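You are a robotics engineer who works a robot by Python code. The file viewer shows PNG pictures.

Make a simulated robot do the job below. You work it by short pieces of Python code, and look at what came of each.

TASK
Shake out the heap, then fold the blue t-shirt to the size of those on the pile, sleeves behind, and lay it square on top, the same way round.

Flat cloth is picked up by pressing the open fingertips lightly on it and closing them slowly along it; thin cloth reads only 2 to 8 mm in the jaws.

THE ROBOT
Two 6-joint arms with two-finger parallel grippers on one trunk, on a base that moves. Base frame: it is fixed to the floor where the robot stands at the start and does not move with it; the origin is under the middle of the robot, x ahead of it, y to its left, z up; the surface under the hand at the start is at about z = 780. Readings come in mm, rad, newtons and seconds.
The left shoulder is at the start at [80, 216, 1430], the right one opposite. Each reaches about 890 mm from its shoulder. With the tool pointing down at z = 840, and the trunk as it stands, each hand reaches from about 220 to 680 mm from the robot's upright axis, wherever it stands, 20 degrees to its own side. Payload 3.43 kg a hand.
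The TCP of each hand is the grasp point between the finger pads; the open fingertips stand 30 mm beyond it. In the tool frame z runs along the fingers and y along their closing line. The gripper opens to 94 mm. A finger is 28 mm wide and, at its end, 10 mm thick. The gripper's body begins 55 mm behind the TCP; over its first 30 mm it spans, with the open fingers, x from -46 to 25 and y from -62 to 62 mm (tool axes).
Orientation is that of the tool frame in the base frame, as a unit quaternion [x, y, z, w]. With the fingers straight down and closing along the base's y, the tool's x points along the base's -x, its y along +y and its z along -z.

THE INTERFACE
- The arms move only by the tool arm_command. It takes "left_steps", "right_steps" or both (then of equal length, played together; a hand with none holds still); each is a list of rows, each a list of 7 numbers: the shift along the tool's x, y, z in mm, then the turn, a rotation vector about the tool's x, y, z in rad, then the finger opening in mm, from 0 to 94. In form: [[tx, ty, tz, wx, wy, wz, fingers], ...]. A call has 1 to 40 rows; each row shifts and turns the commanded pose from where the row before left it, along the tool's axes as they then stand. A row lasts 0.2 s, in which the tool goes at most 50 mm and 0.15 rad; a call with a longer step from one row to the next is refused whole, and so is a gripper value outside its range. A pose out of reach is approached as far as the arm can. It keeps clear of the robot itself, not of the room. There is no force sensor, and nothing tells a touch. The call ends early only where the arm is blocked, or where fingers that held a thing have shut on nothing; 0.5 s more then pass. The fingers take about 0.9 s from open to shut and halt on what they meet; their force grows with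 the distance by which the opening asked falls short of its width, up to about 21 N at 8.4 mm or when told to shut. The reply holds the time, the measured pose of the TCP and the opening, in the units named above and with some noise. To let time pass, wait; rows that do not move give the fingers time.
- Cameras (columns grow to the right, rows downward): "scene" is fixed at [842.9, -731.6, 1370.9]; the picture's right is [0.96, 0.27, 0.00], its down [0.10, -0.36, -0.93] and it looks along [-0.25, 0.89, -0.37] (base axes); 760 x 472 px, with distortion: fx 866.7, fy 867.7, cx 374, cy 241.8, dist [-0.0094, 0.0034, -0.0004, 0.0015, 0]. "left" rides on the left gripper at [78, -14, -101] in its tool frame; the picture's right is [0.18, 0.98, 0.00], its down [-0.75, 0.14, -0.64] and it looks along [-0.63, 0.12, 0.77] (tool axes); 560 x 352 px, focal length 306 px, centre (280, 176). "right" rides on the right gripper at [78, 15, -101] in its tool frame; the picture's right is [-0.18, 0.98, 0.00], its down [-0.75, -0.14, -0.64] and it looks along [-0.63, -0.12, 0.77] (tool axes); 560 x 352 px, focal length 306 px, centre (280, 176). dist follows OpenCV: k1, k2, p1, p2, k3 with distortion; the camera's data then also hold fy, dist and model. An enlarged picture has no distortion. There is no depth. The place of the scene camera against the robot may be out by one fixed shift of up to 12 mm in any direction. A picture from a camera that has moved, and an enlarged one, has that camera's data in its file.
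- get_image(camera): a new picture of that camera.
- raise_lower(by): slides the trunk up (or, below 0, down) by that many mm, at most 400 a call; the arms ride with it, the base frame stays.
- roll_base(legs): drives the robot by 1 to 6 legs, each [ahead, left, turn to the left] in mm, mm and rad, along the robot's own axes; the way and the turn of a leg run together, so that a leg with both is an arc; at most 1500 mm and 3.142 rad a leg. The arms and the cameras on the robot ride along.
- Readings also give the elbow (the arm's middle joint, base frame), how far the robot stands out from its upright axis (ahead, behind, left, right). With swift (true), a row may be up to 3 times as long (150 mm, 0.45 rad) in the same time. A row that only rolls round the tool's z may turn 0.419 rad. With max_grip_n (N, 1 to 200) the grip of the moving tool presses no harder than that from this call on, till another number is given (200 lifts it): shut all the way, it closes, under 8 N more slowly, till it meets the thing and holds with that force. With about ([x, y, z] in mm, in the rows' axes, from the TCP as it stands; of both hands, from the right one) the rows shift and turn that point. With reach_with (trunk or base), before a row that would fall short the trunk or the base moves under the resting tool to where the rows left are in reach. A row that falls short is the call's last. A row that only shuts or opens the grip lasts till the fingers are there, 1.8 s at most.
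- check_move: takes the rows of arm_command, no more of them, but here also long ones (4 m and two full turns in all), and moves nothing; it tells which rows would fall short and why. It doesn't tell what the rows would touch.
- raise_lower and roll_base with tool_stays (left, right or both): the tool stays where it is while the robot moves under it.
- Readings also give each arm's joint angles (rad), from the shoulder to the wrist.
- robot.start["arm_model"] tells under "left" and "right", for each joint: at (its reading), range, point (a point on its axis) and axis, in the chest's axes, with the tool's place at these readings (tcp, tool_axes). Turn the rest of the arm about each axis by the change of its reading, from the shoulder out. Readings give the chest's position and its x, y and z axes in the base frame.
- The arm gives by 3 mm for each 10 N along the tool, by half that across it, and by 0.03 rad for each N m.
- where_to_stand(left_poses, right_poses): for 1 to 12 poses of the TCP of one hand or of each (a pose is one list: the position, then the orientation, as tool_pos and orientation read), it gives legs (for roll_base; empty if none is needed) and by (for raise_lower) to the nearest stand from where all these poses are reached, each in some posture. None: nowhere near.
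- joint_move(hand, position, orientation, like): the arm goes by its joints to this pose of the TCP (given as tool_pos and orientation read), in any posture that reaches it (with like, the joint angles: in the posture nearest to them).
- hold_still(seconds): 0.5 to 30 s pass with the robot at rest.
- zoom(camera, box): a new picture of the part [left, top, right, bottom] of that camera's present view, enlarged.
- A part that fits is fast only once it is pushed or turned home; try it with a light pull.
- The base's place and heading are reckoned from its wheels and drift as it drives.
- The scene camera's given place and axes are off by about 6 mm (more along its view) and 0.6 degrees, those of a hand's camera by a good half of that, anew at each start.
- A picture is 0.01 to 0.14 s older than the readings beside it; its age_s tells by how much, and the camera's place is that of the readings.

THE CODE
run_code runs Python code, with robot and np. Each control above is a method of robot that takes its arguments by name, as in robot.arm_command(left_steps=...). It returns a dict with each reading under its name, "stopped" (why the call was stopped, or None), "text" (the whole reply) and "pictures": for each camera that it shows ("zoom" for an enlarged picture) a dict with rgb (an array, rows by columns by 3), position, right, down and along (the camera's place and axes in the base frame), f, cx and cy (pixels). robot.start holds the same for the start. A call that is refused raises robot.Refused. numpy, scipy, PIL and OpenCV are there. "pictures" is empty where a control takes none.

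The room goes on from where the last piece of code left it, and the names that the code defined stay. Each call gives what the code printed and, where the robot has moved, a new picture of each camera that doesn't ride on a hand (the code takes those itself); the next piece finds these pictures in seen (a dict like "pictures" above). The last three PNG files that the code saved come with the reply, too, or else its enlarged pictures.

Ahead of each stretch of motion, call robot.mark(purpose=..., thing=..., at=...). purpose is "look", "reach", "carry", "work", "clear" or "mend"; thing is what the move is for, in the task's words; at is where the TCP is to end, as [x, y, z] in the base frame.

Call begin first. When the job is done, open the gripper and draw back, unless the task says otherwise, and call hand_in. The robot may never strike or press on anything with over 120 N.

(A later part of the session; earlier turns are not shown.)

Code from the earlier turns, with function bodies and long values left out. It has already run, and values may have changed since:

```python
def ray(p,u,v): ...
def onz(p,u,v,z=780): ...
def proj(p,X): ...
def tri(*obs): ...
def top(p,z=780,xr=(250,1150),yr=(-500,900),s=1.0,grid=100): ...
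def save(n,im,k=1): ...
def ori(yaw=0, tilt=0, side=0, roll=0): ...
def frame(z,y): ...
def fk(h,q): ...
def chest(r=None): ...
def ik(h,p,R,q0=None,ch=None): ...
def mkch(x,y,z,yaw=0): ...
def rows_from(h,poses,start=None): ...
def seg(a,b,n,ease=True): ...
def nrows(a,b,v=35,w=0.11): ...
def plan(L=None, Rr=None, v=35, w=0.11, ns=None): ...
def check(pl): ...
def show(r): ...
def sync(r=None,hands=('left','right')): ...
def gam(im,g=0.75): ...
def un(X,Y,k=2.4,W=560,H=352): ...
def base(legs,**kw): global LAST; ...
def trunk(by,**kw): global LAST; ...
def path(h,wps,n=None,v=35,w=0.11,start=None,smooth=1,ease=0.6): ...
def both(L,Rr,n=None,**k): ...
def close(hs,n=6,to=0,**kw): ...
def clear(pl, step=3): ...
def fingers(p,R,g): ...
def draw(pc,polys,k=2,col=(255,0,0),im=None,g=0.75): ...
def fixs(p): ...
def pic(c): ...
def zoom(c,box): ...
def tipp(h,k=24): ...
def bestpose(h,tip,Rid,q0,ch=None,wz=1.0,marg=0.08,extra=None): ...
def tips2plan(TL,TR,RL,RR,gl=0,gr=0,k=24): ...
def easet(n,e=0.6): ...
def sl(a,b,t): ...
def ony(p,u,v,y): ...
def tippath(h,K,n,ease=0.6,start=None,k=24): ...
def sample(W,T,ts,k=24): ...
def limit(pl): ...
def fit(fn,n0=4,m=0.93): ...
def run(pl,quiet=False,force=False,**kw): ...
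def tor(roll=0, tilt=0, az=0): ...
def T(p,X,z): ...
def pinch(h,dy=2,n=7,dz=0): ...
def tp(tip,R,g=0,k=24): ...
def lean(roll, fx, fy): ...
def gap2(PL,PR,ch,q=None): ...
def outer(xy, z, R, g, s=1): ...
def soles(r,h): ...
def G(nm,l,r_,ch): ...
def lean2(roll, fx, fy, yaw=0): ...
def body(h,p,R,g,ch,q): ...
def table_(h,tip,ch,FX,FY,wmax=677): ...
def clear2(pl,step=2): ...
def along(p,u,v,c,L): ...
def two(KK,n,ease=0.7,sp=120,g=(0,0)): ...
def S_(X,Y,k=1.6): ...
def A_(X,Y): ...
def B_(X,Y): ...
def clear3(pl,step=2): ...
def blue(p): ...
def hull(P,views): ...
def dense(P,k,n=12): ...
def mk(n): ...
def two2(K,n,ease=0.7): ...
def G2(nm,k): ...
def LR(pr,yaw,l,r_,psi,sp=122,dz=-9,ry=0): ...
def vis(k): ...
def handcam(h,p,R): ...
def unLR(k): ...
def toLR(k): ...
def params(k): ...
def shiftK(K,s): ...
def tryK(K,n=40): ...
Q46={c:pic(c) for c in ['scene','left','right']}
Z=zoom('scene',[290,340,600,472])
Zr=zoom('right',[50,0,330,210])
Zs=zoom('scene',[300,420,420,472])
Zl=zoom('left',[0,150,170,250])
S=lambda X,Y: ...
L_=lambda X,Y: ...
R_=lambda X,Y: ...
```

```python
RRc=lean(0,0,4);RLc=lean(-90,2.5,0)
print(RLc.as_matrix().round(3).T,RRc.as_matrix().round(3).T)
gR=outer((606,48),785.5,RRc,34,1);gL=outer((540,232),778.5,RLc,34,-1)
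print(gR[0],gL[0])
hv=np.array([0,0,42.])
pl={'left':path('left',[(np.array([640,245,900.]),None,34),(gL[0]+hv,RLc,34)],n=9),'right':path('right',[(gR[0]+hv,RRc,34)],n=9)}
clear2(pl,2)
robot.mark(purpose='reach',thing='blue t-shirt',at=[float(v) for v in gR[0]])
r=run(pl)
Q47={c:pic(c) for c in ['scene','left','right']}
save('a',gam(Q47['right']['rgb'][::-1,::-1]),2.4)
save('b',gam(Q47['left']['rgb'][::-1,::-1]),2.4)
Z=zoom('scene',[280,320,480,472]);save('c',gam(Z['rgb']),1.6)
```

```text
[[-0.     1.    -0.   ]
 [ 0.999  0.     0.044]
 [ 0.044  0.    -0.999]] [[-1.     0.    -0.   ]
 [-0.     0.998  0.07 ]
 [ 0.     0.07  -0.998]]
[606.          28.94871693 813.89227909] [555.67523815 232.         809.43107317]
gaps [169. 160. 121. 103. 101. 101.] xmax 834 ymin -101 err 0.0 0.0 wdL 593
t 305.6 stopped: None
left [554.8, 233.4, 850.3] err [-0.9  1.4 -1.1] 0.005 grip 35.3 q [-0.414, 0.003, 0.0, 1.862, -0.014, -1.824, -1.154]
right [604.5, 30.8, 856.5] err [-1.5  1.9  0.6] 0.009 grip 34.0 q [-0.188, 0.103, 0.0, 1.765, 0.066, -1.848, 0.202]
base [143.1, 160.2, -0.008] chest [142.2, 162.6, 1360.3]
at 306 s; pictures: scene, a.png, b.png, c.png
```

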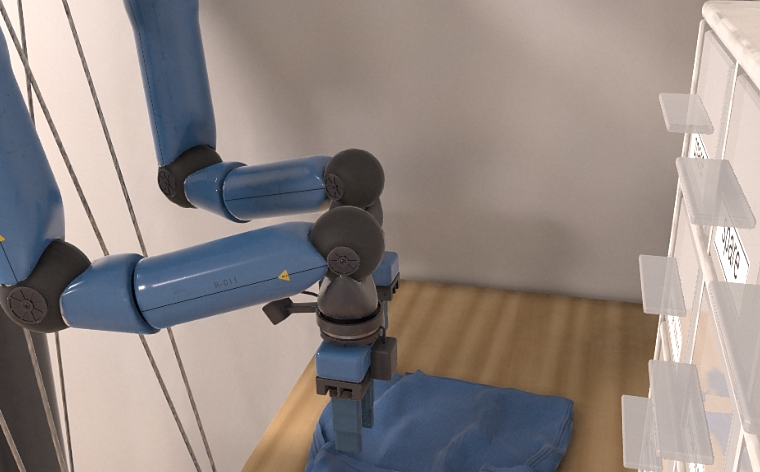

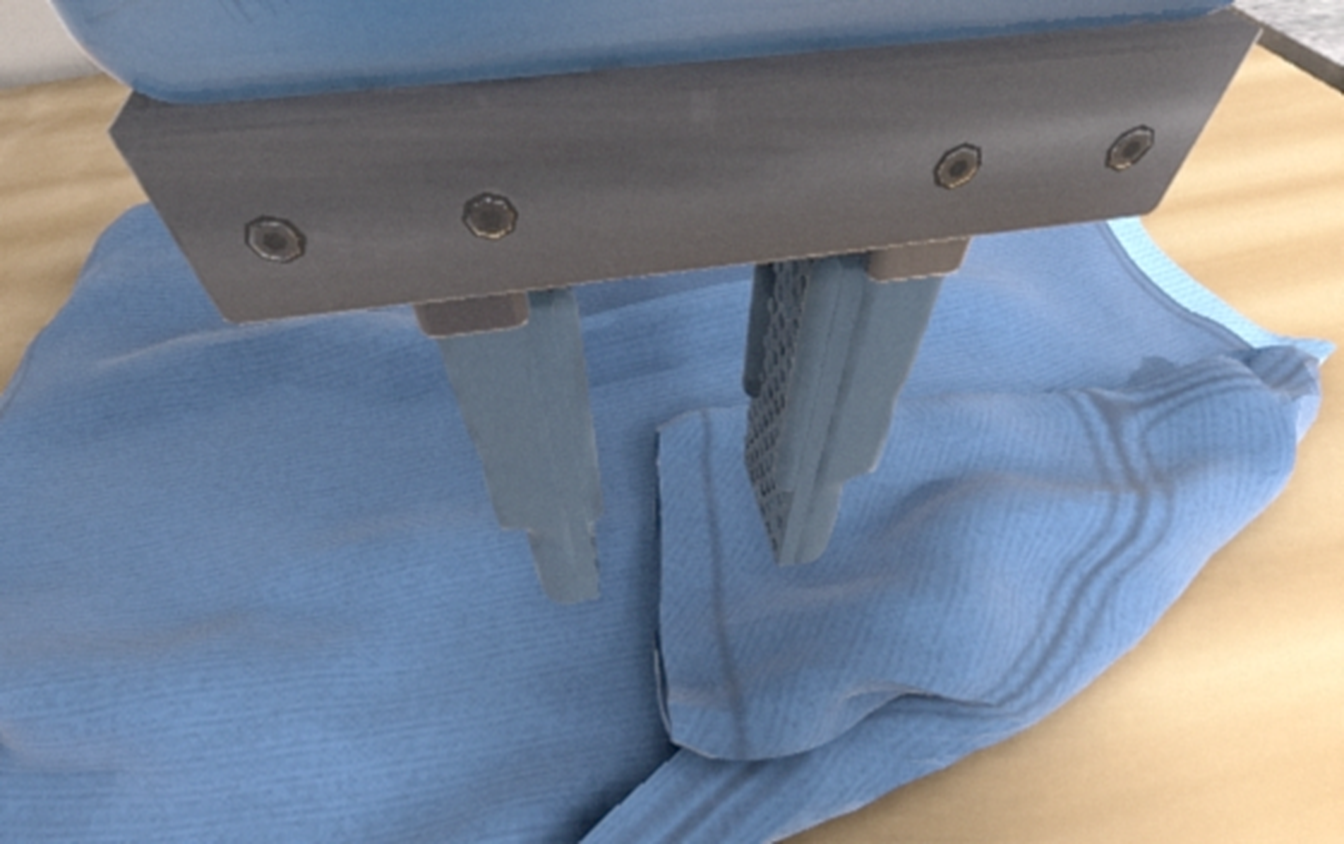

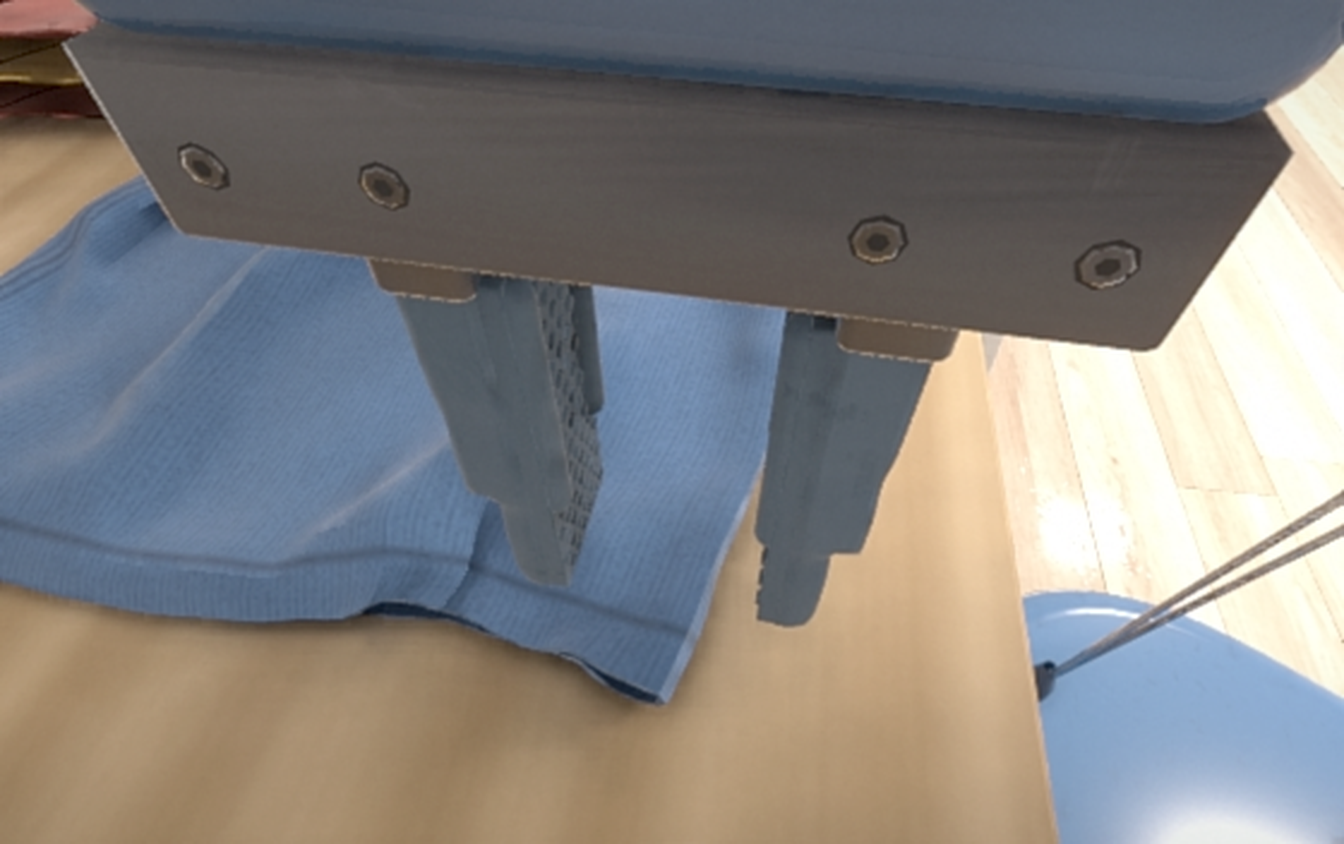

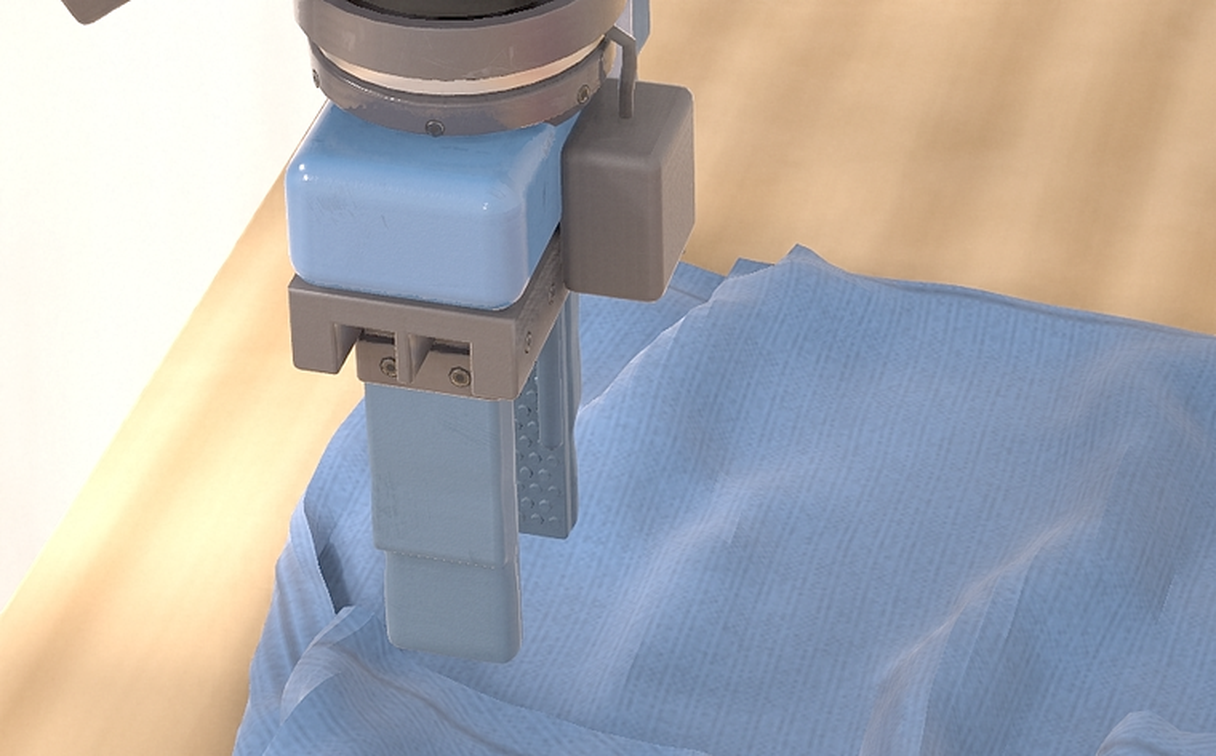

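```python
for z in (783,790,797):
    print(z,'hem',[onz(Q47['left'],*un(X,Y),z)[:2].round() for X,Y in [(665,705),(700,610),(740,515),(560,652),(445,612)]])
    print(z,'cuff',[onz(Q47['right'],*un(X,Y),z)[:2].round() for X,Y in [(660,600),(660,520),(657,432)]])
print(tri((Q47['left'],*un(665,705)),(Q46['scene'],370,360.5)))
```

```text
783 hem [array([554., 256.]), array([550., 231.]), array([544., 202.]), array([581., 248.]), array([613., 242.])]
783 cuff [array([611.,  37.]), array([635.,  33.]), array([666.,  28.])]
790 hem [array([553., 258.]), array([549., 235.]), array([543., 207.]), array([579., 250.]), array([610., 245.])]
790 cuff [array([608.,  37.]), array([630.,  33.]), array([660.,  28.])]
797 hem [array([552., 260.]), array([549., 238.]), array([543., 211.]), array([577., 253.]), array([606., 248.])]
797 cuff [array([604.,  37.]), array([626.,  33.]), array([655.,  29.])]
(array([555.08499948, 258.4071825 , 789.60259001]), [1.860129550487939, 1.8601295504877753])
at 306 s; pictures: none, as the robot has not moved
```

```python
gR=outer((609,44),785.3,RRc,34,1);gL=outer((543,235),778.0,RLc,34,-1)
pl={'left':path('left',[gL],n=5),'right':path('right',[gR],n=5)}
robot.mark(purpose='reach',thing='blue t-shirt',at=[float(v) for v in gR[0]])
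r=run(pl);soles(r,'left');soles(r,'right')
pl={'left':pinch('left',dy=13,n=7),'right':pinch('right',dy=-12,n=7)}
r=run(pl);soles(r,'left');soles(r,'right')
Q48={c:pic(c) for c in ['scene','left','right']}
save('a',gam(Q48['right']['rgb'][::-1,::-1]),2.4)
save('b',gam(Q48['left']['rgb'][::-1,::-1]),2.4)
```

```text
t 307.0 stopped: None
left [557.8, 236.1, 810.7] err [-0.9  1.1  1.8] 0.008 grip 35.5 q [-0.403, -0.005, 0.0, 1.745, -0.016, -1.693, -1.162]
right [607.0, 26.9, 815.9] err [-2.   2.   2.2] 0.009 grip 34.0 q [-0.178, 0.098, 0.0, 1.641, 0.065, -1.719, 0.183]
base [143.1, 160.2, -0.008] chest [140.6, 162.7, 1360.5]
left +y sole [581.  236.1 781.8] -y sole [537.6 236.  779.6]
right +y sole [607.3  49.8 787.4] -y sole [607.2   7.9 784.6]
t 308.8 stopped: None
left [571.0, 236.1, 811.6] err [-0.7  1.1  2.1] 0.008 grip 4.7 q [-0.387, 0.028, 0.0, 1.712, -0.012, -1.695, -1.178]
right [607.5, 15.0, 814.9] err [-1.5  2.   2. ] 0.006 grip 5.8 q [-0.147, 0.093, 0.0, 1.646, 0.068, -1.721, 0.15]
base [143.1, 160.2, -0.008] chest [141.3, 162.6, 1360.3]
left +y sole [578.7 235.9 781.9] -y sole [566.1 235.9 781.3]
right +y sole [607.7  23.9 785.4] -y sole [607.7  10.2 784.5]
at 309 s; pictures: scene, a.png, b.png
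```

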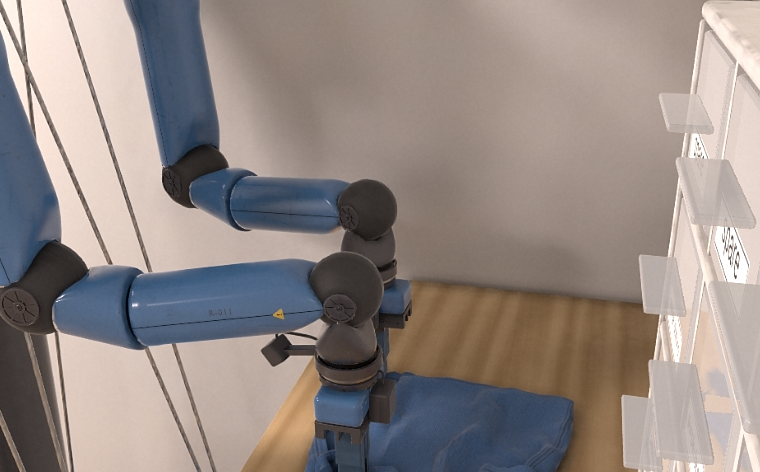

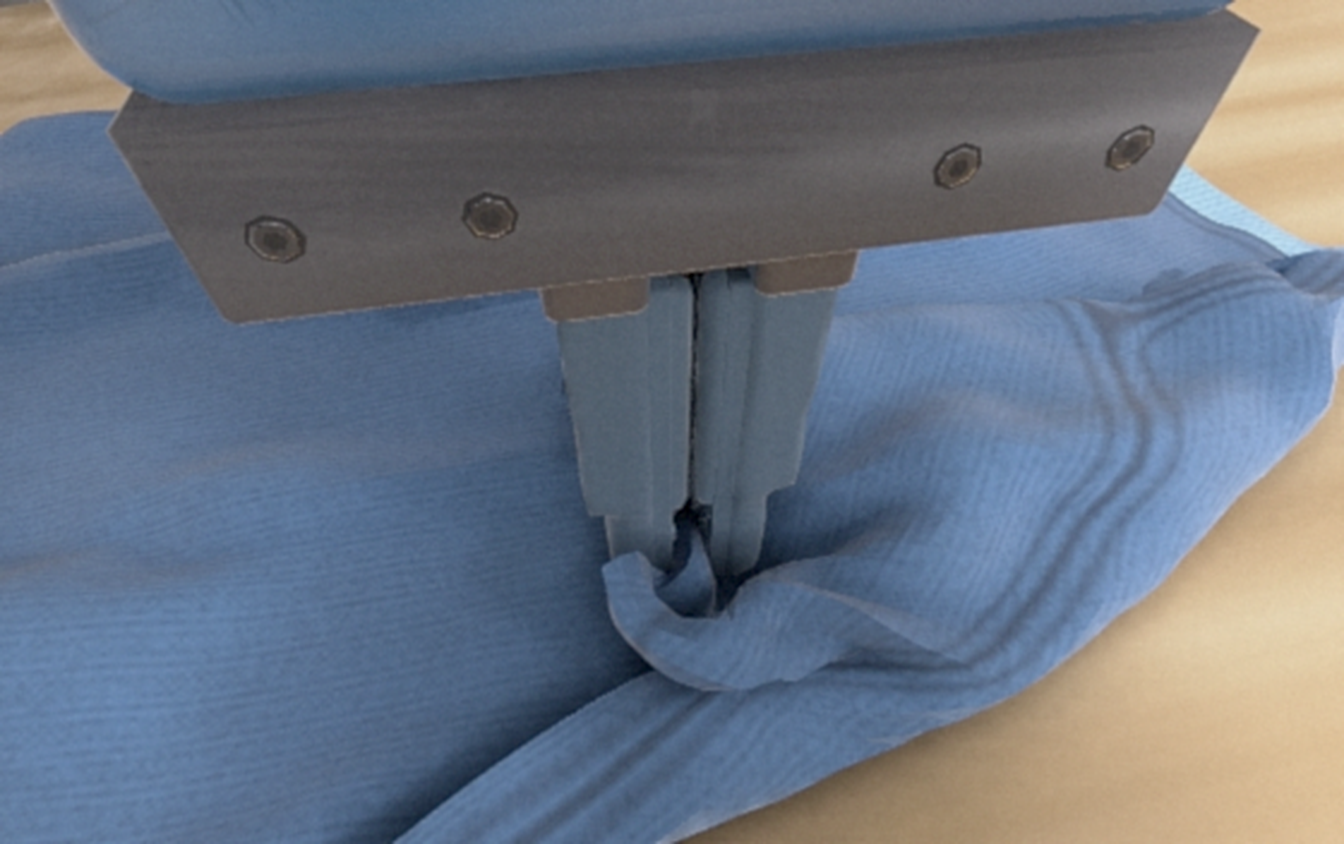

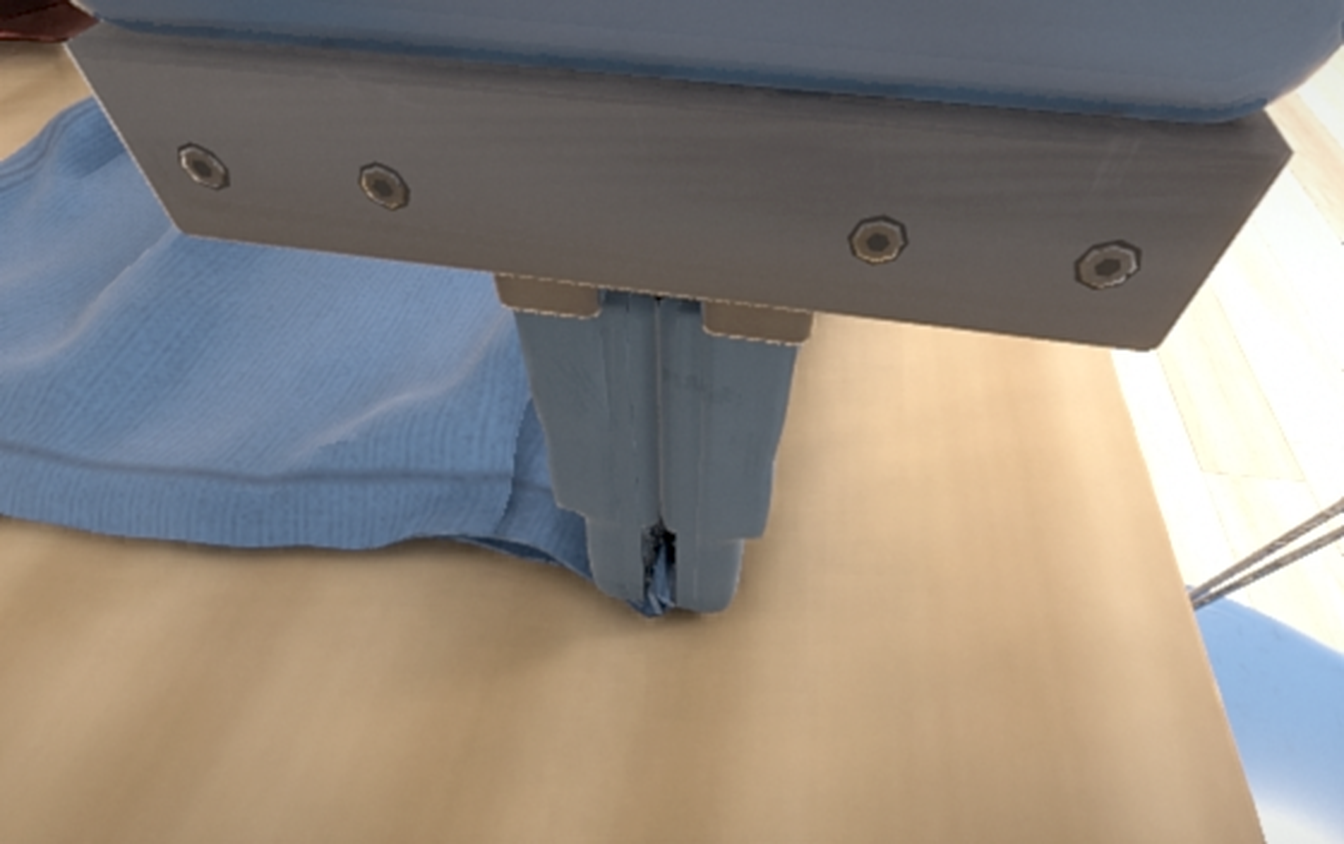

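```python
def seq(KL,KR,n,ease=0.6):
    K=list(zip(KL,KR));return two2(K,n,ease)
KR1=[tp((603,8,830),lean(-15,3,0),0,30),tp((585,-22,878),lean(-45,12,-5),0,30),tp((548,-52,880),lean(-70,22,-10),0,30)]
KL1=[tp((563,237,792),lean(-90,10,0),0,30),tp((552,237,800),lean(-90,16,0),0,30),tp((542,236,803),lean(-90,20,0),0,30)]
pl=fit(lambda n:seq(KL1,KR1,n),n0=10);print(len(pl['left']));clear2(pl,2)
robot.mark(purpose='work',thing='blue t-shirt',at=[float(v) for v in KR1[-1][0]])
r=run(pl)
Q49={c:pic(c) for c in ['scene','left','right']}
save('a',gam(Q49['right']['rgb'][::-1,::-1]),2.4)
save('b',gam(Q49['left']['rgb'][::-1,::-1]),2.4)
Z=zoom('scene',[240,320,600,472]);save('c',gam(Z['rgb']),1.8)
```

```text
13
gaps [118. 123. 120. 109. 106. 109. 111. 111.] xmax 628 ymin -112 err 0.0 0.0 wdL 500
t 312.9 stopped: None
left [531.4, 236.7, 830.5] err [-0.3  0.7 -0.7] 0.009 grip 2.5 q [-0.525, -0.222, 0.0, 1.984, -0.171, -1.454, -1.045]
right [535.8, -45.4, 907.5] err [-1.   1.5  0.1] 0.005 grip 3.4 q [-0.187, -0.279, 0.0, 2.258, -0.239, -1.621, 1.346]
base [143.1, 160.2, -0.008] chest [142.1, 162.5, 1360.3]
at 315 s; pictures: scene, a.png, b.png, c.png
```

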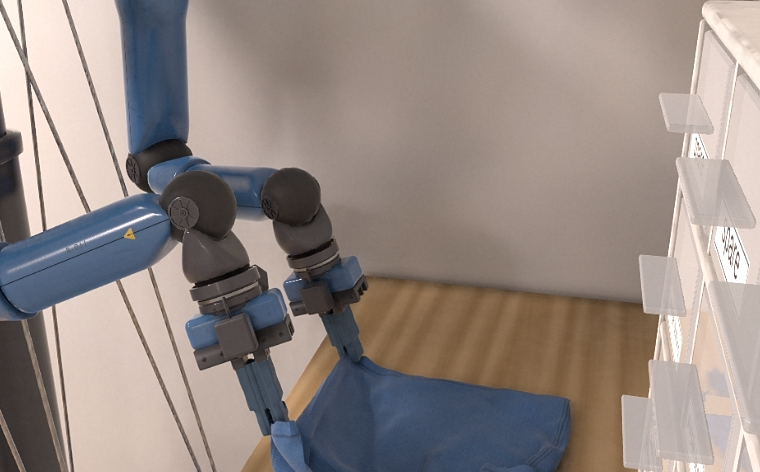

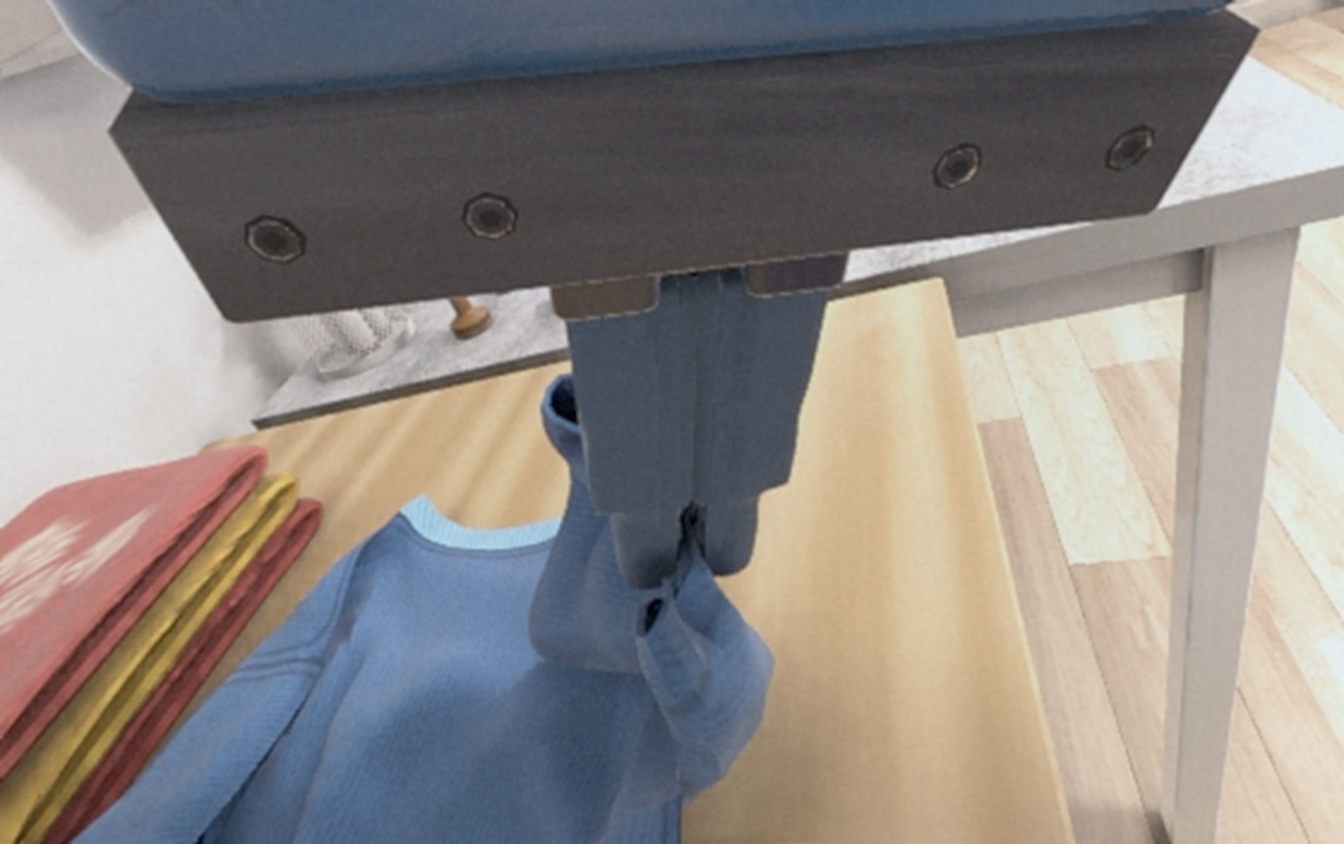

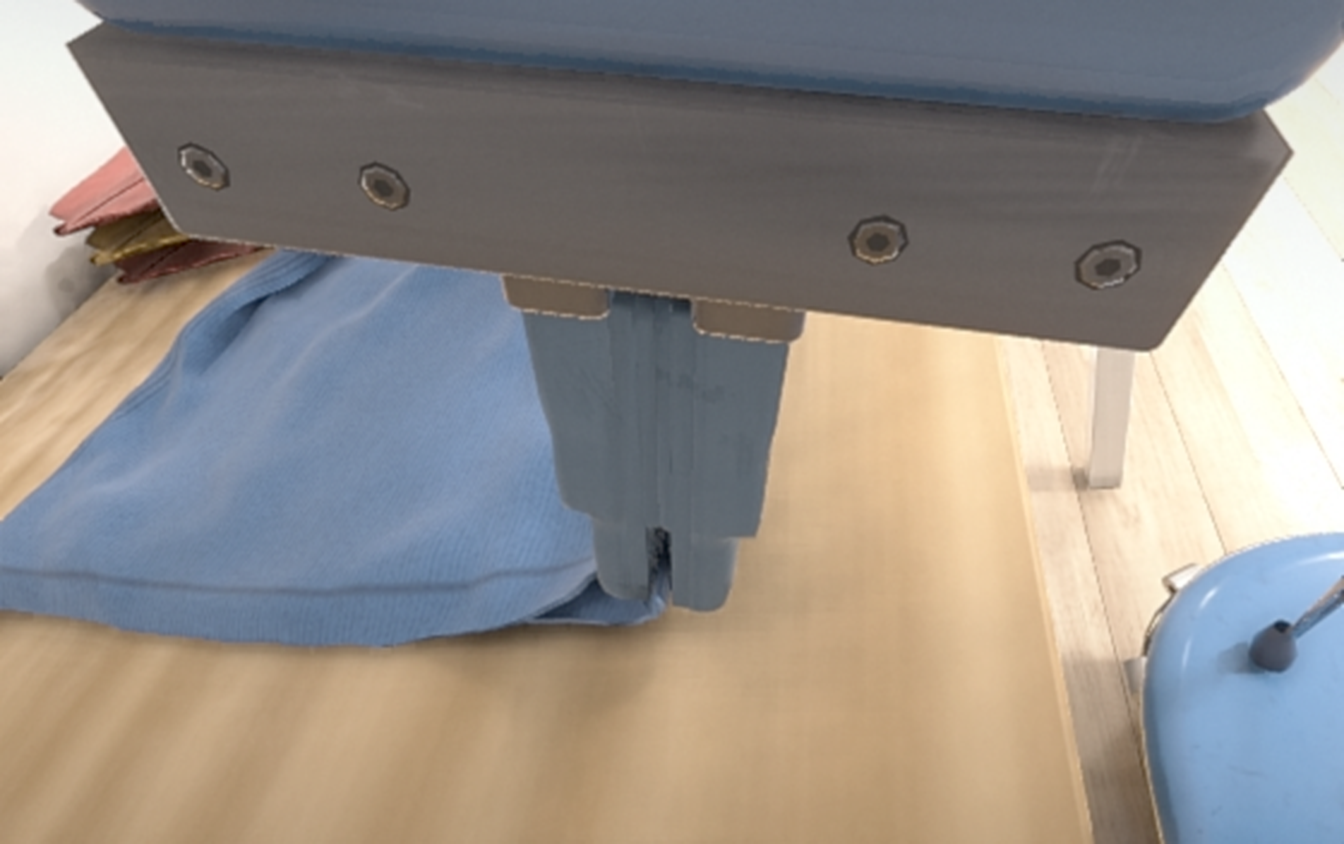

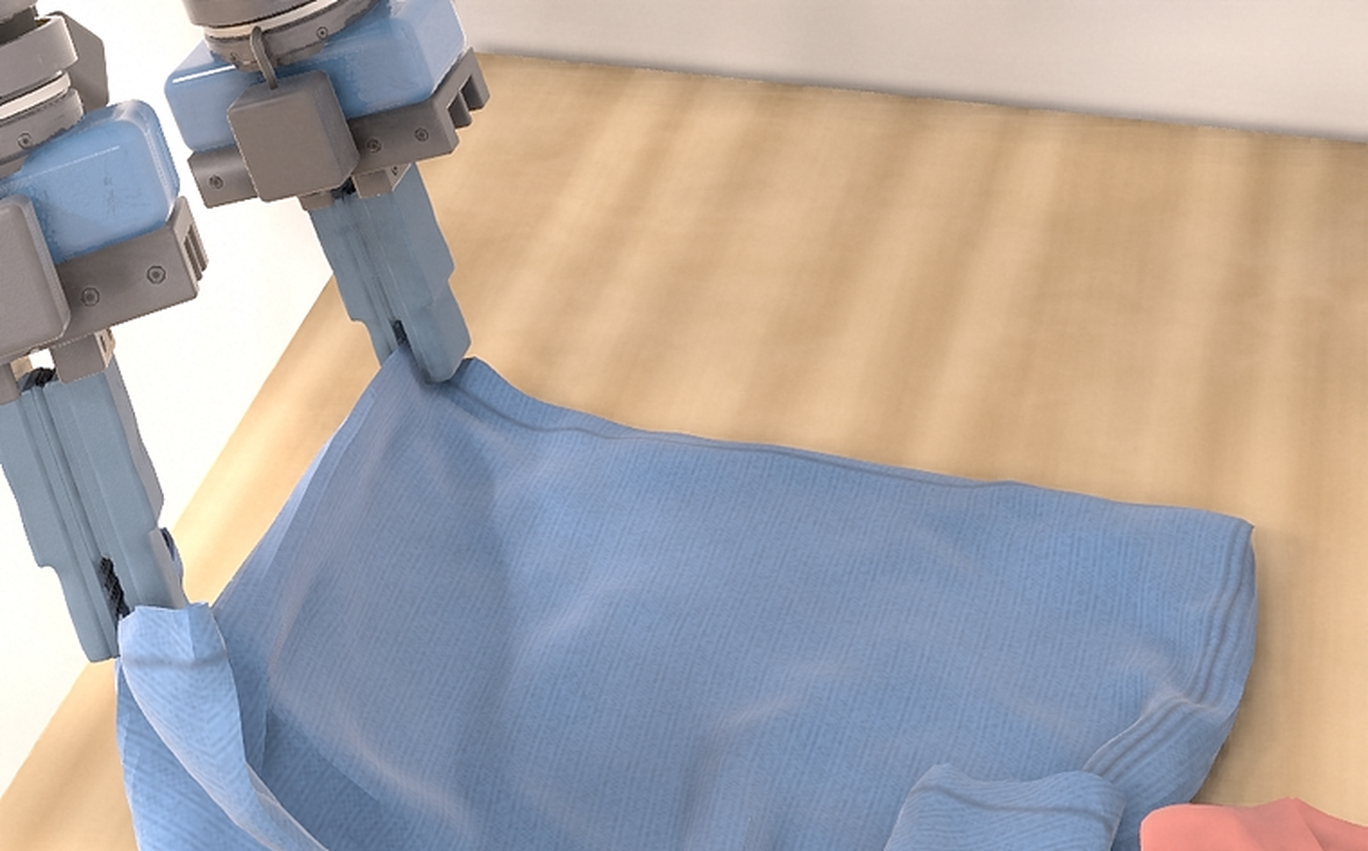

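```python
KR2=[tp((512,-50,866),lean(-85,20,-12),0,30),tp((478,-45,838),lean(-105,16,-14),0,30)]
KL2=[tp((541,236,803),lean(-90,20,0),0,30),tp((540,236,803),lean(-90,20,0),0,30)]
pl=fit(lambda n:seq(KL2,KR2,n),n0=6);print(len(pl['left']));clear2(pl,2)
robot.mark(purpose='work',thing='blue t-shirt',at=[float(v) for v in KR2[-1][0]])
r=run(pl)
Q50={c:pic(c) for c in ['scene','left','right']}
save('a',gam(Q50['right']['rgb'][::-1,::-1]),2.4)
save('b',gam(top(Q50['right'],786,(480,900),(-260,100),2.4,50)))
```

```text
6
gaps [108. 103. 101. 101.] xmax 569 ymin -138 err 0.0 0.0 wdL 436
t 316.5 stopped: None
left [529.2, 237.1, 830.5] err [-0.5  1.1 -0.7] 0.009 grip 2.5 q [-0.529, -0.227, 0.0, 1.99, -0.173, -1.454, -1.044]
right [469.1, -36.1, 865.9] err [-0.7  1.7 -0.1] 0.007 grip 3.4 q [-0.339, -0.421, 0.0, 2.239, -0.321, -1.621, 2.122]
base [143.1, 160.2, -0.008] chest [141.9, 162.5, 1360.3]
at 317 s; pictures: scene, a.png, b.png
```

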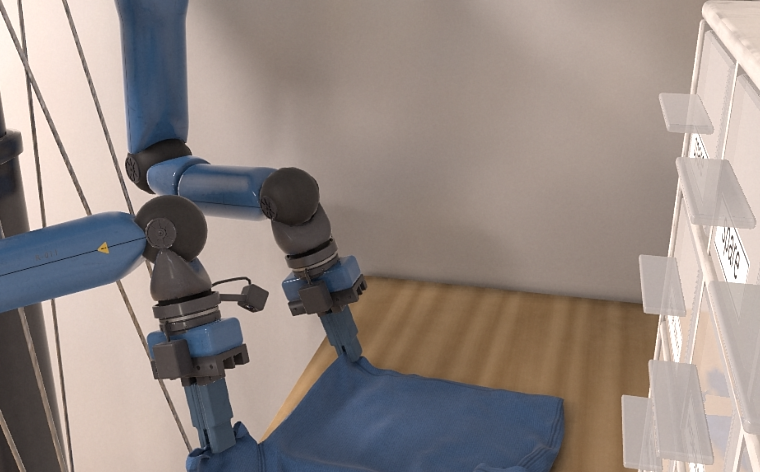

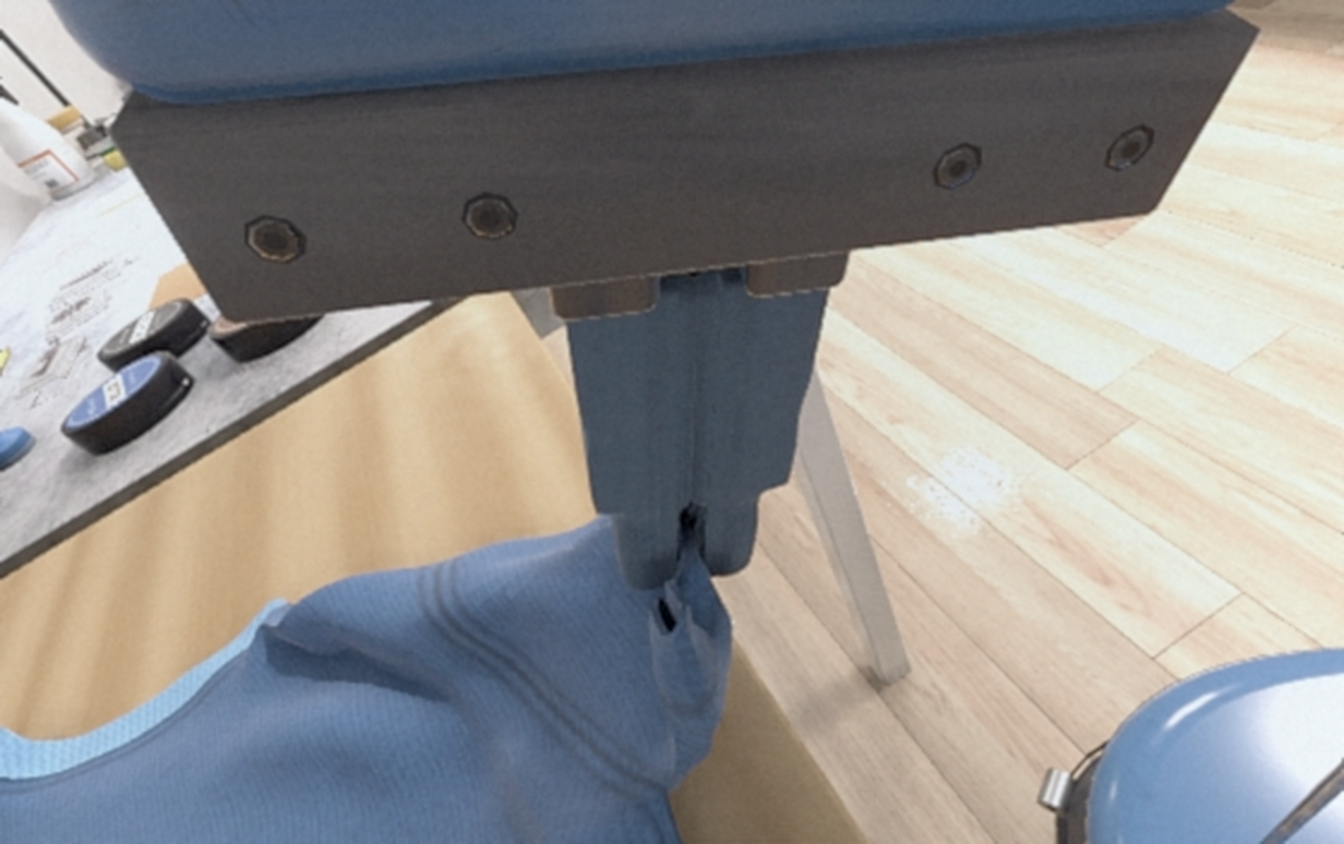

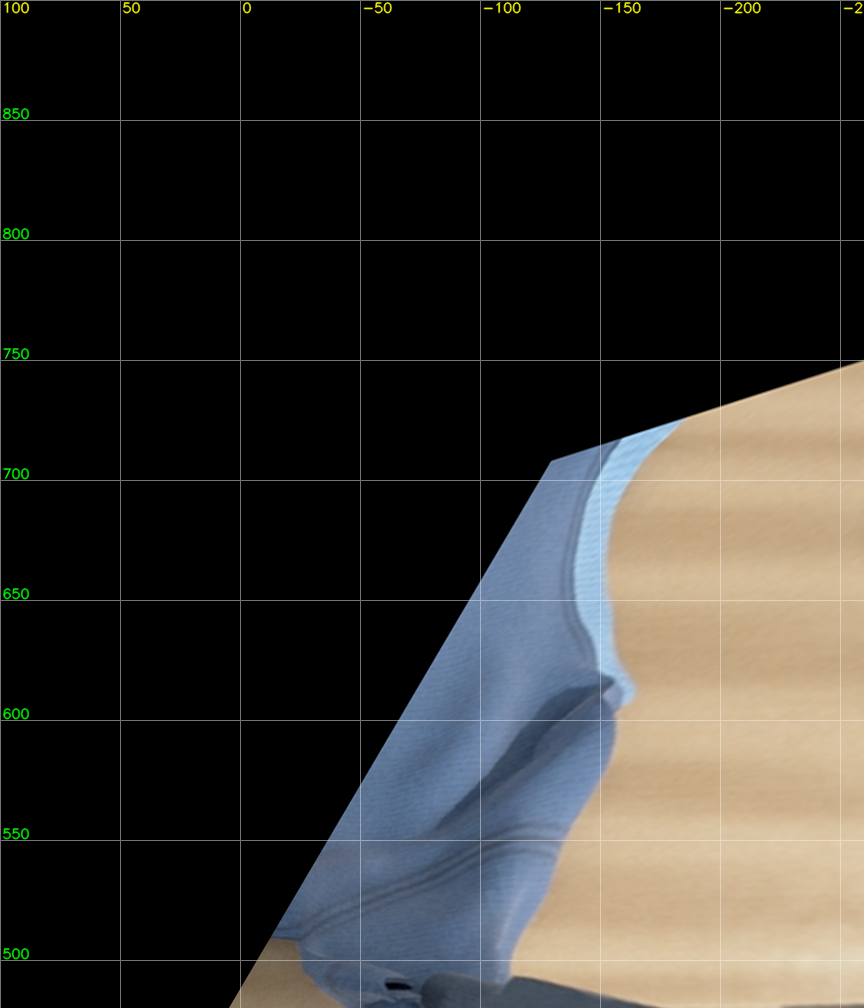

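```python
KR3=[tp((520,-47,876),lean(-98,14,-8),0,30),tp((575,-49,889),lean(-85,7,-3),0,30),tp((630,-50,876),lean(-72,0,0),0,30),tp((670,-50,842),lean(-64,-6,0),0,30),tp((685,-50,801),lean(-62,-4,0),0,30)]
KL3=[tp((553,236,820),lean(-90,14,0),0,30),tp((576,236,828),lean(-90,4,0),0,30),tp((599,236,823),lean(-90,-4,0),0,30),tp((613,236,809),lean(-90,-8,0),0,30),tp((619,236,794),lean(-90,-5,0),0,30)]
pl=fit(lambda n:seq(KL3,KR3,n),n0=15);print(len(pl['left']));clear2(pl,2)
robot.mark(purpose='work',thing='blue t-shirt',at=[float(v) for v in KR3[-1][0]])
r=run(pl)
Q51={c:pic(c) for c in ['scene','left','right']}
save('a',gam(Q51['right']['rgb'][::-1,::-1]),2.4)
save('b',gam(Q51['left']['rgb'][::-1,::-1]),2.4)
Z=zoom('scene',[290,340,600,472]);save('c',gam(top(Z,786,(480,900),(-20,340),2.6,50)))
```

```text
15
gaps [104. 111. 115. 121. 127. 134. 135. 133. 133.] xmax 694 ymin -131 err 0.0 0.0 wdL 552
t 320.4 stopped: None
left [621.2, 237.1, 823.8] err [-0.4  1.1 -0.1] 0.006 grip 2.5 q [-0.319, 0.23, 0.0, 1.496, 0.03, -1.803, -1.239]
right [686.6, -48.7, 831.2] err [-0.5  1.3  0.3] 0.006 grip 3.4 q [-0.016, 0.351, 0.0, 1.346, 0.0, -1.761, 1.098]
base [143.1, 160.2, -0.008] chest [141.9, 162.5, 1360.3]
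at 320 s; pictures: scene, a.png, b.png, c.png
```

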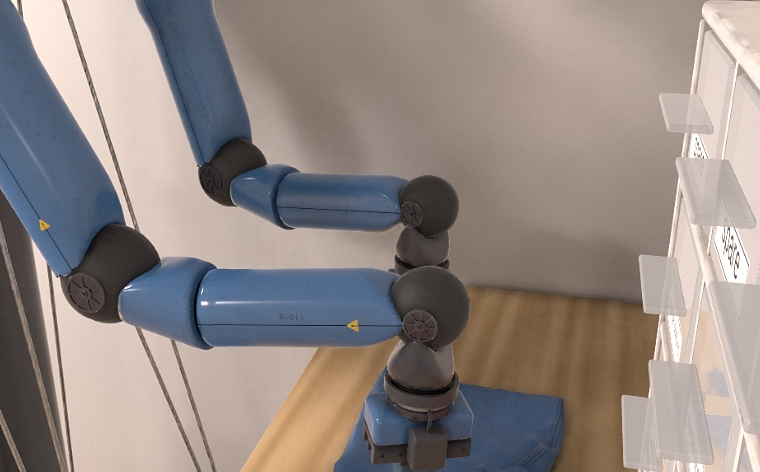

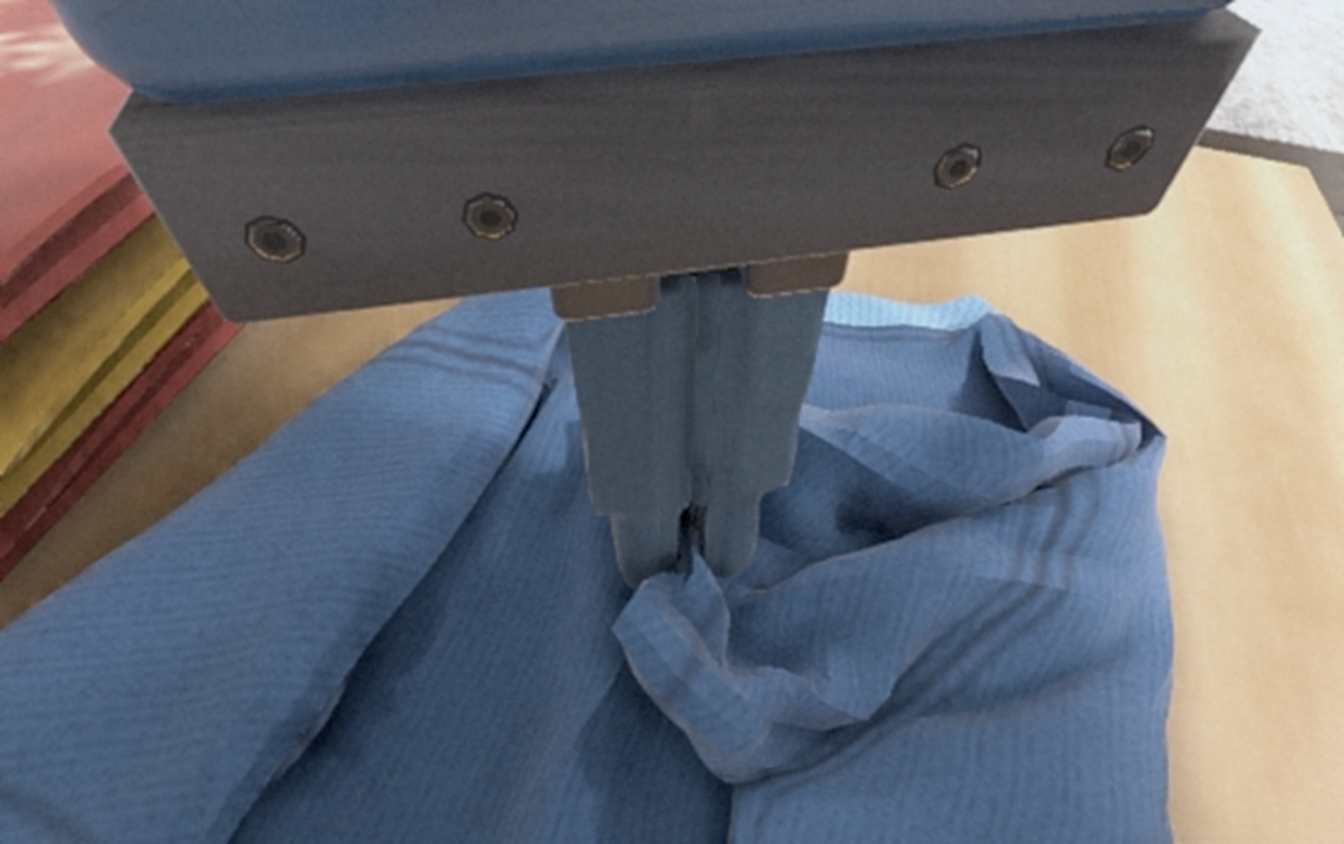

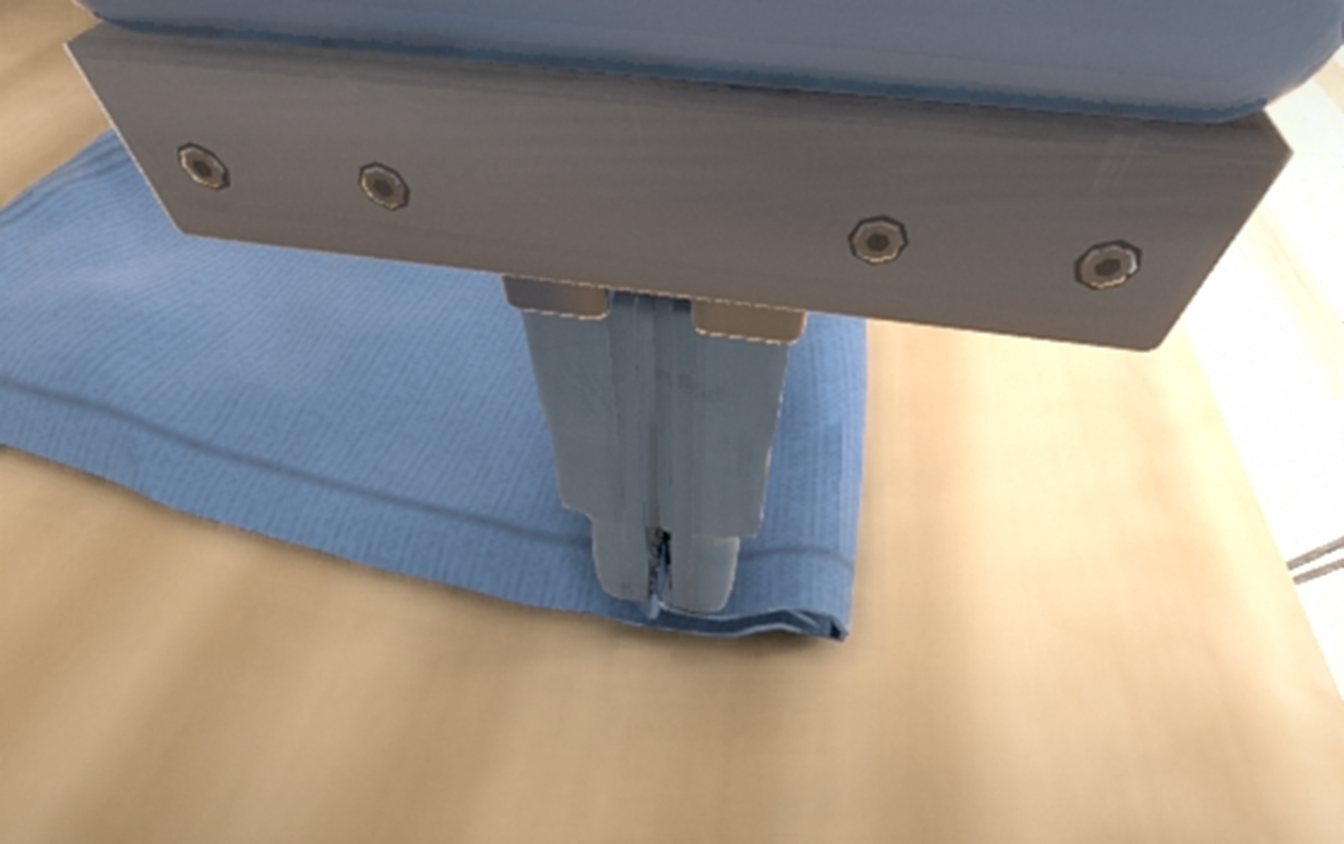

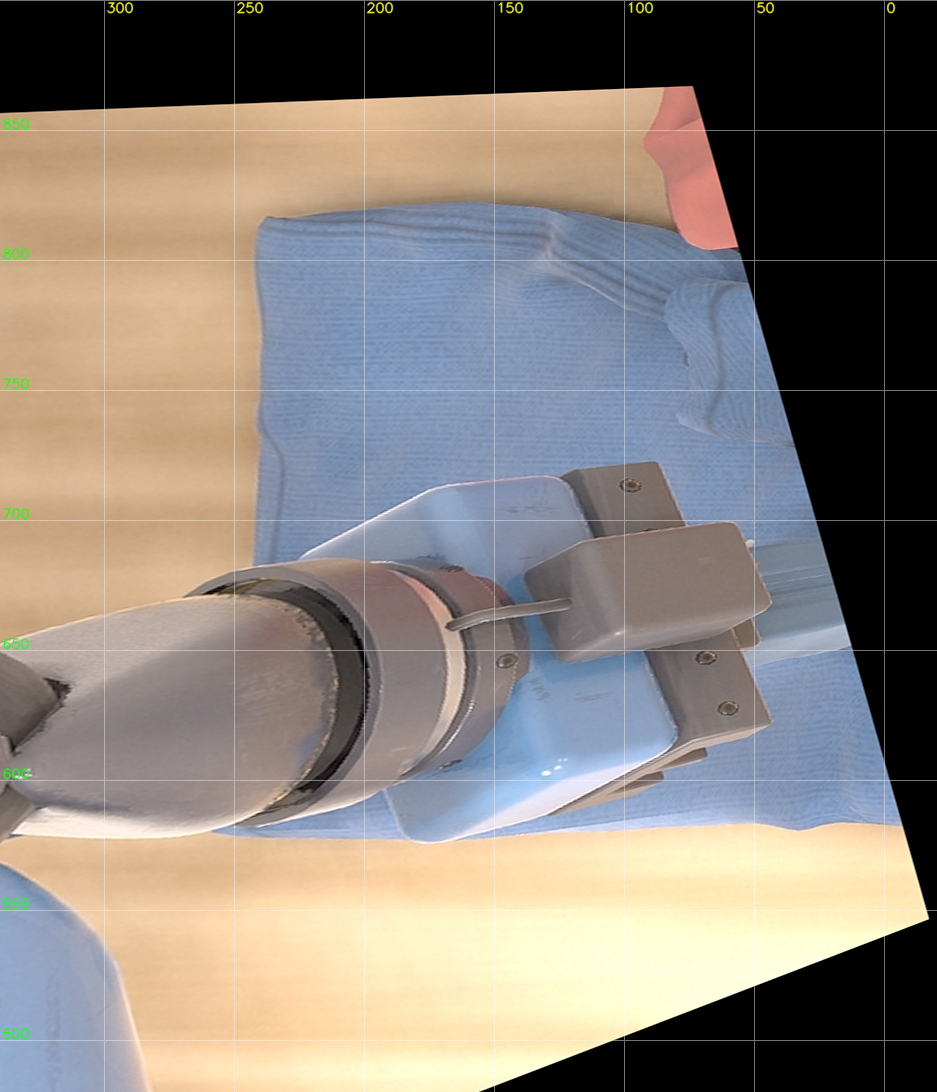

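```python
save('a',gam(top(Q51['right'],788,(540,860),(-220,60),3.2,50)))
print([onz(Q51['left'],*un(X,Y),786)[:2].round() for X,Y in [(848,635),(862,400),(650,618)]])
```

```text
[array([578., 247.]), array([577., 181.]), array([619., 253.])]
at 320 s; pictures: a.png
```

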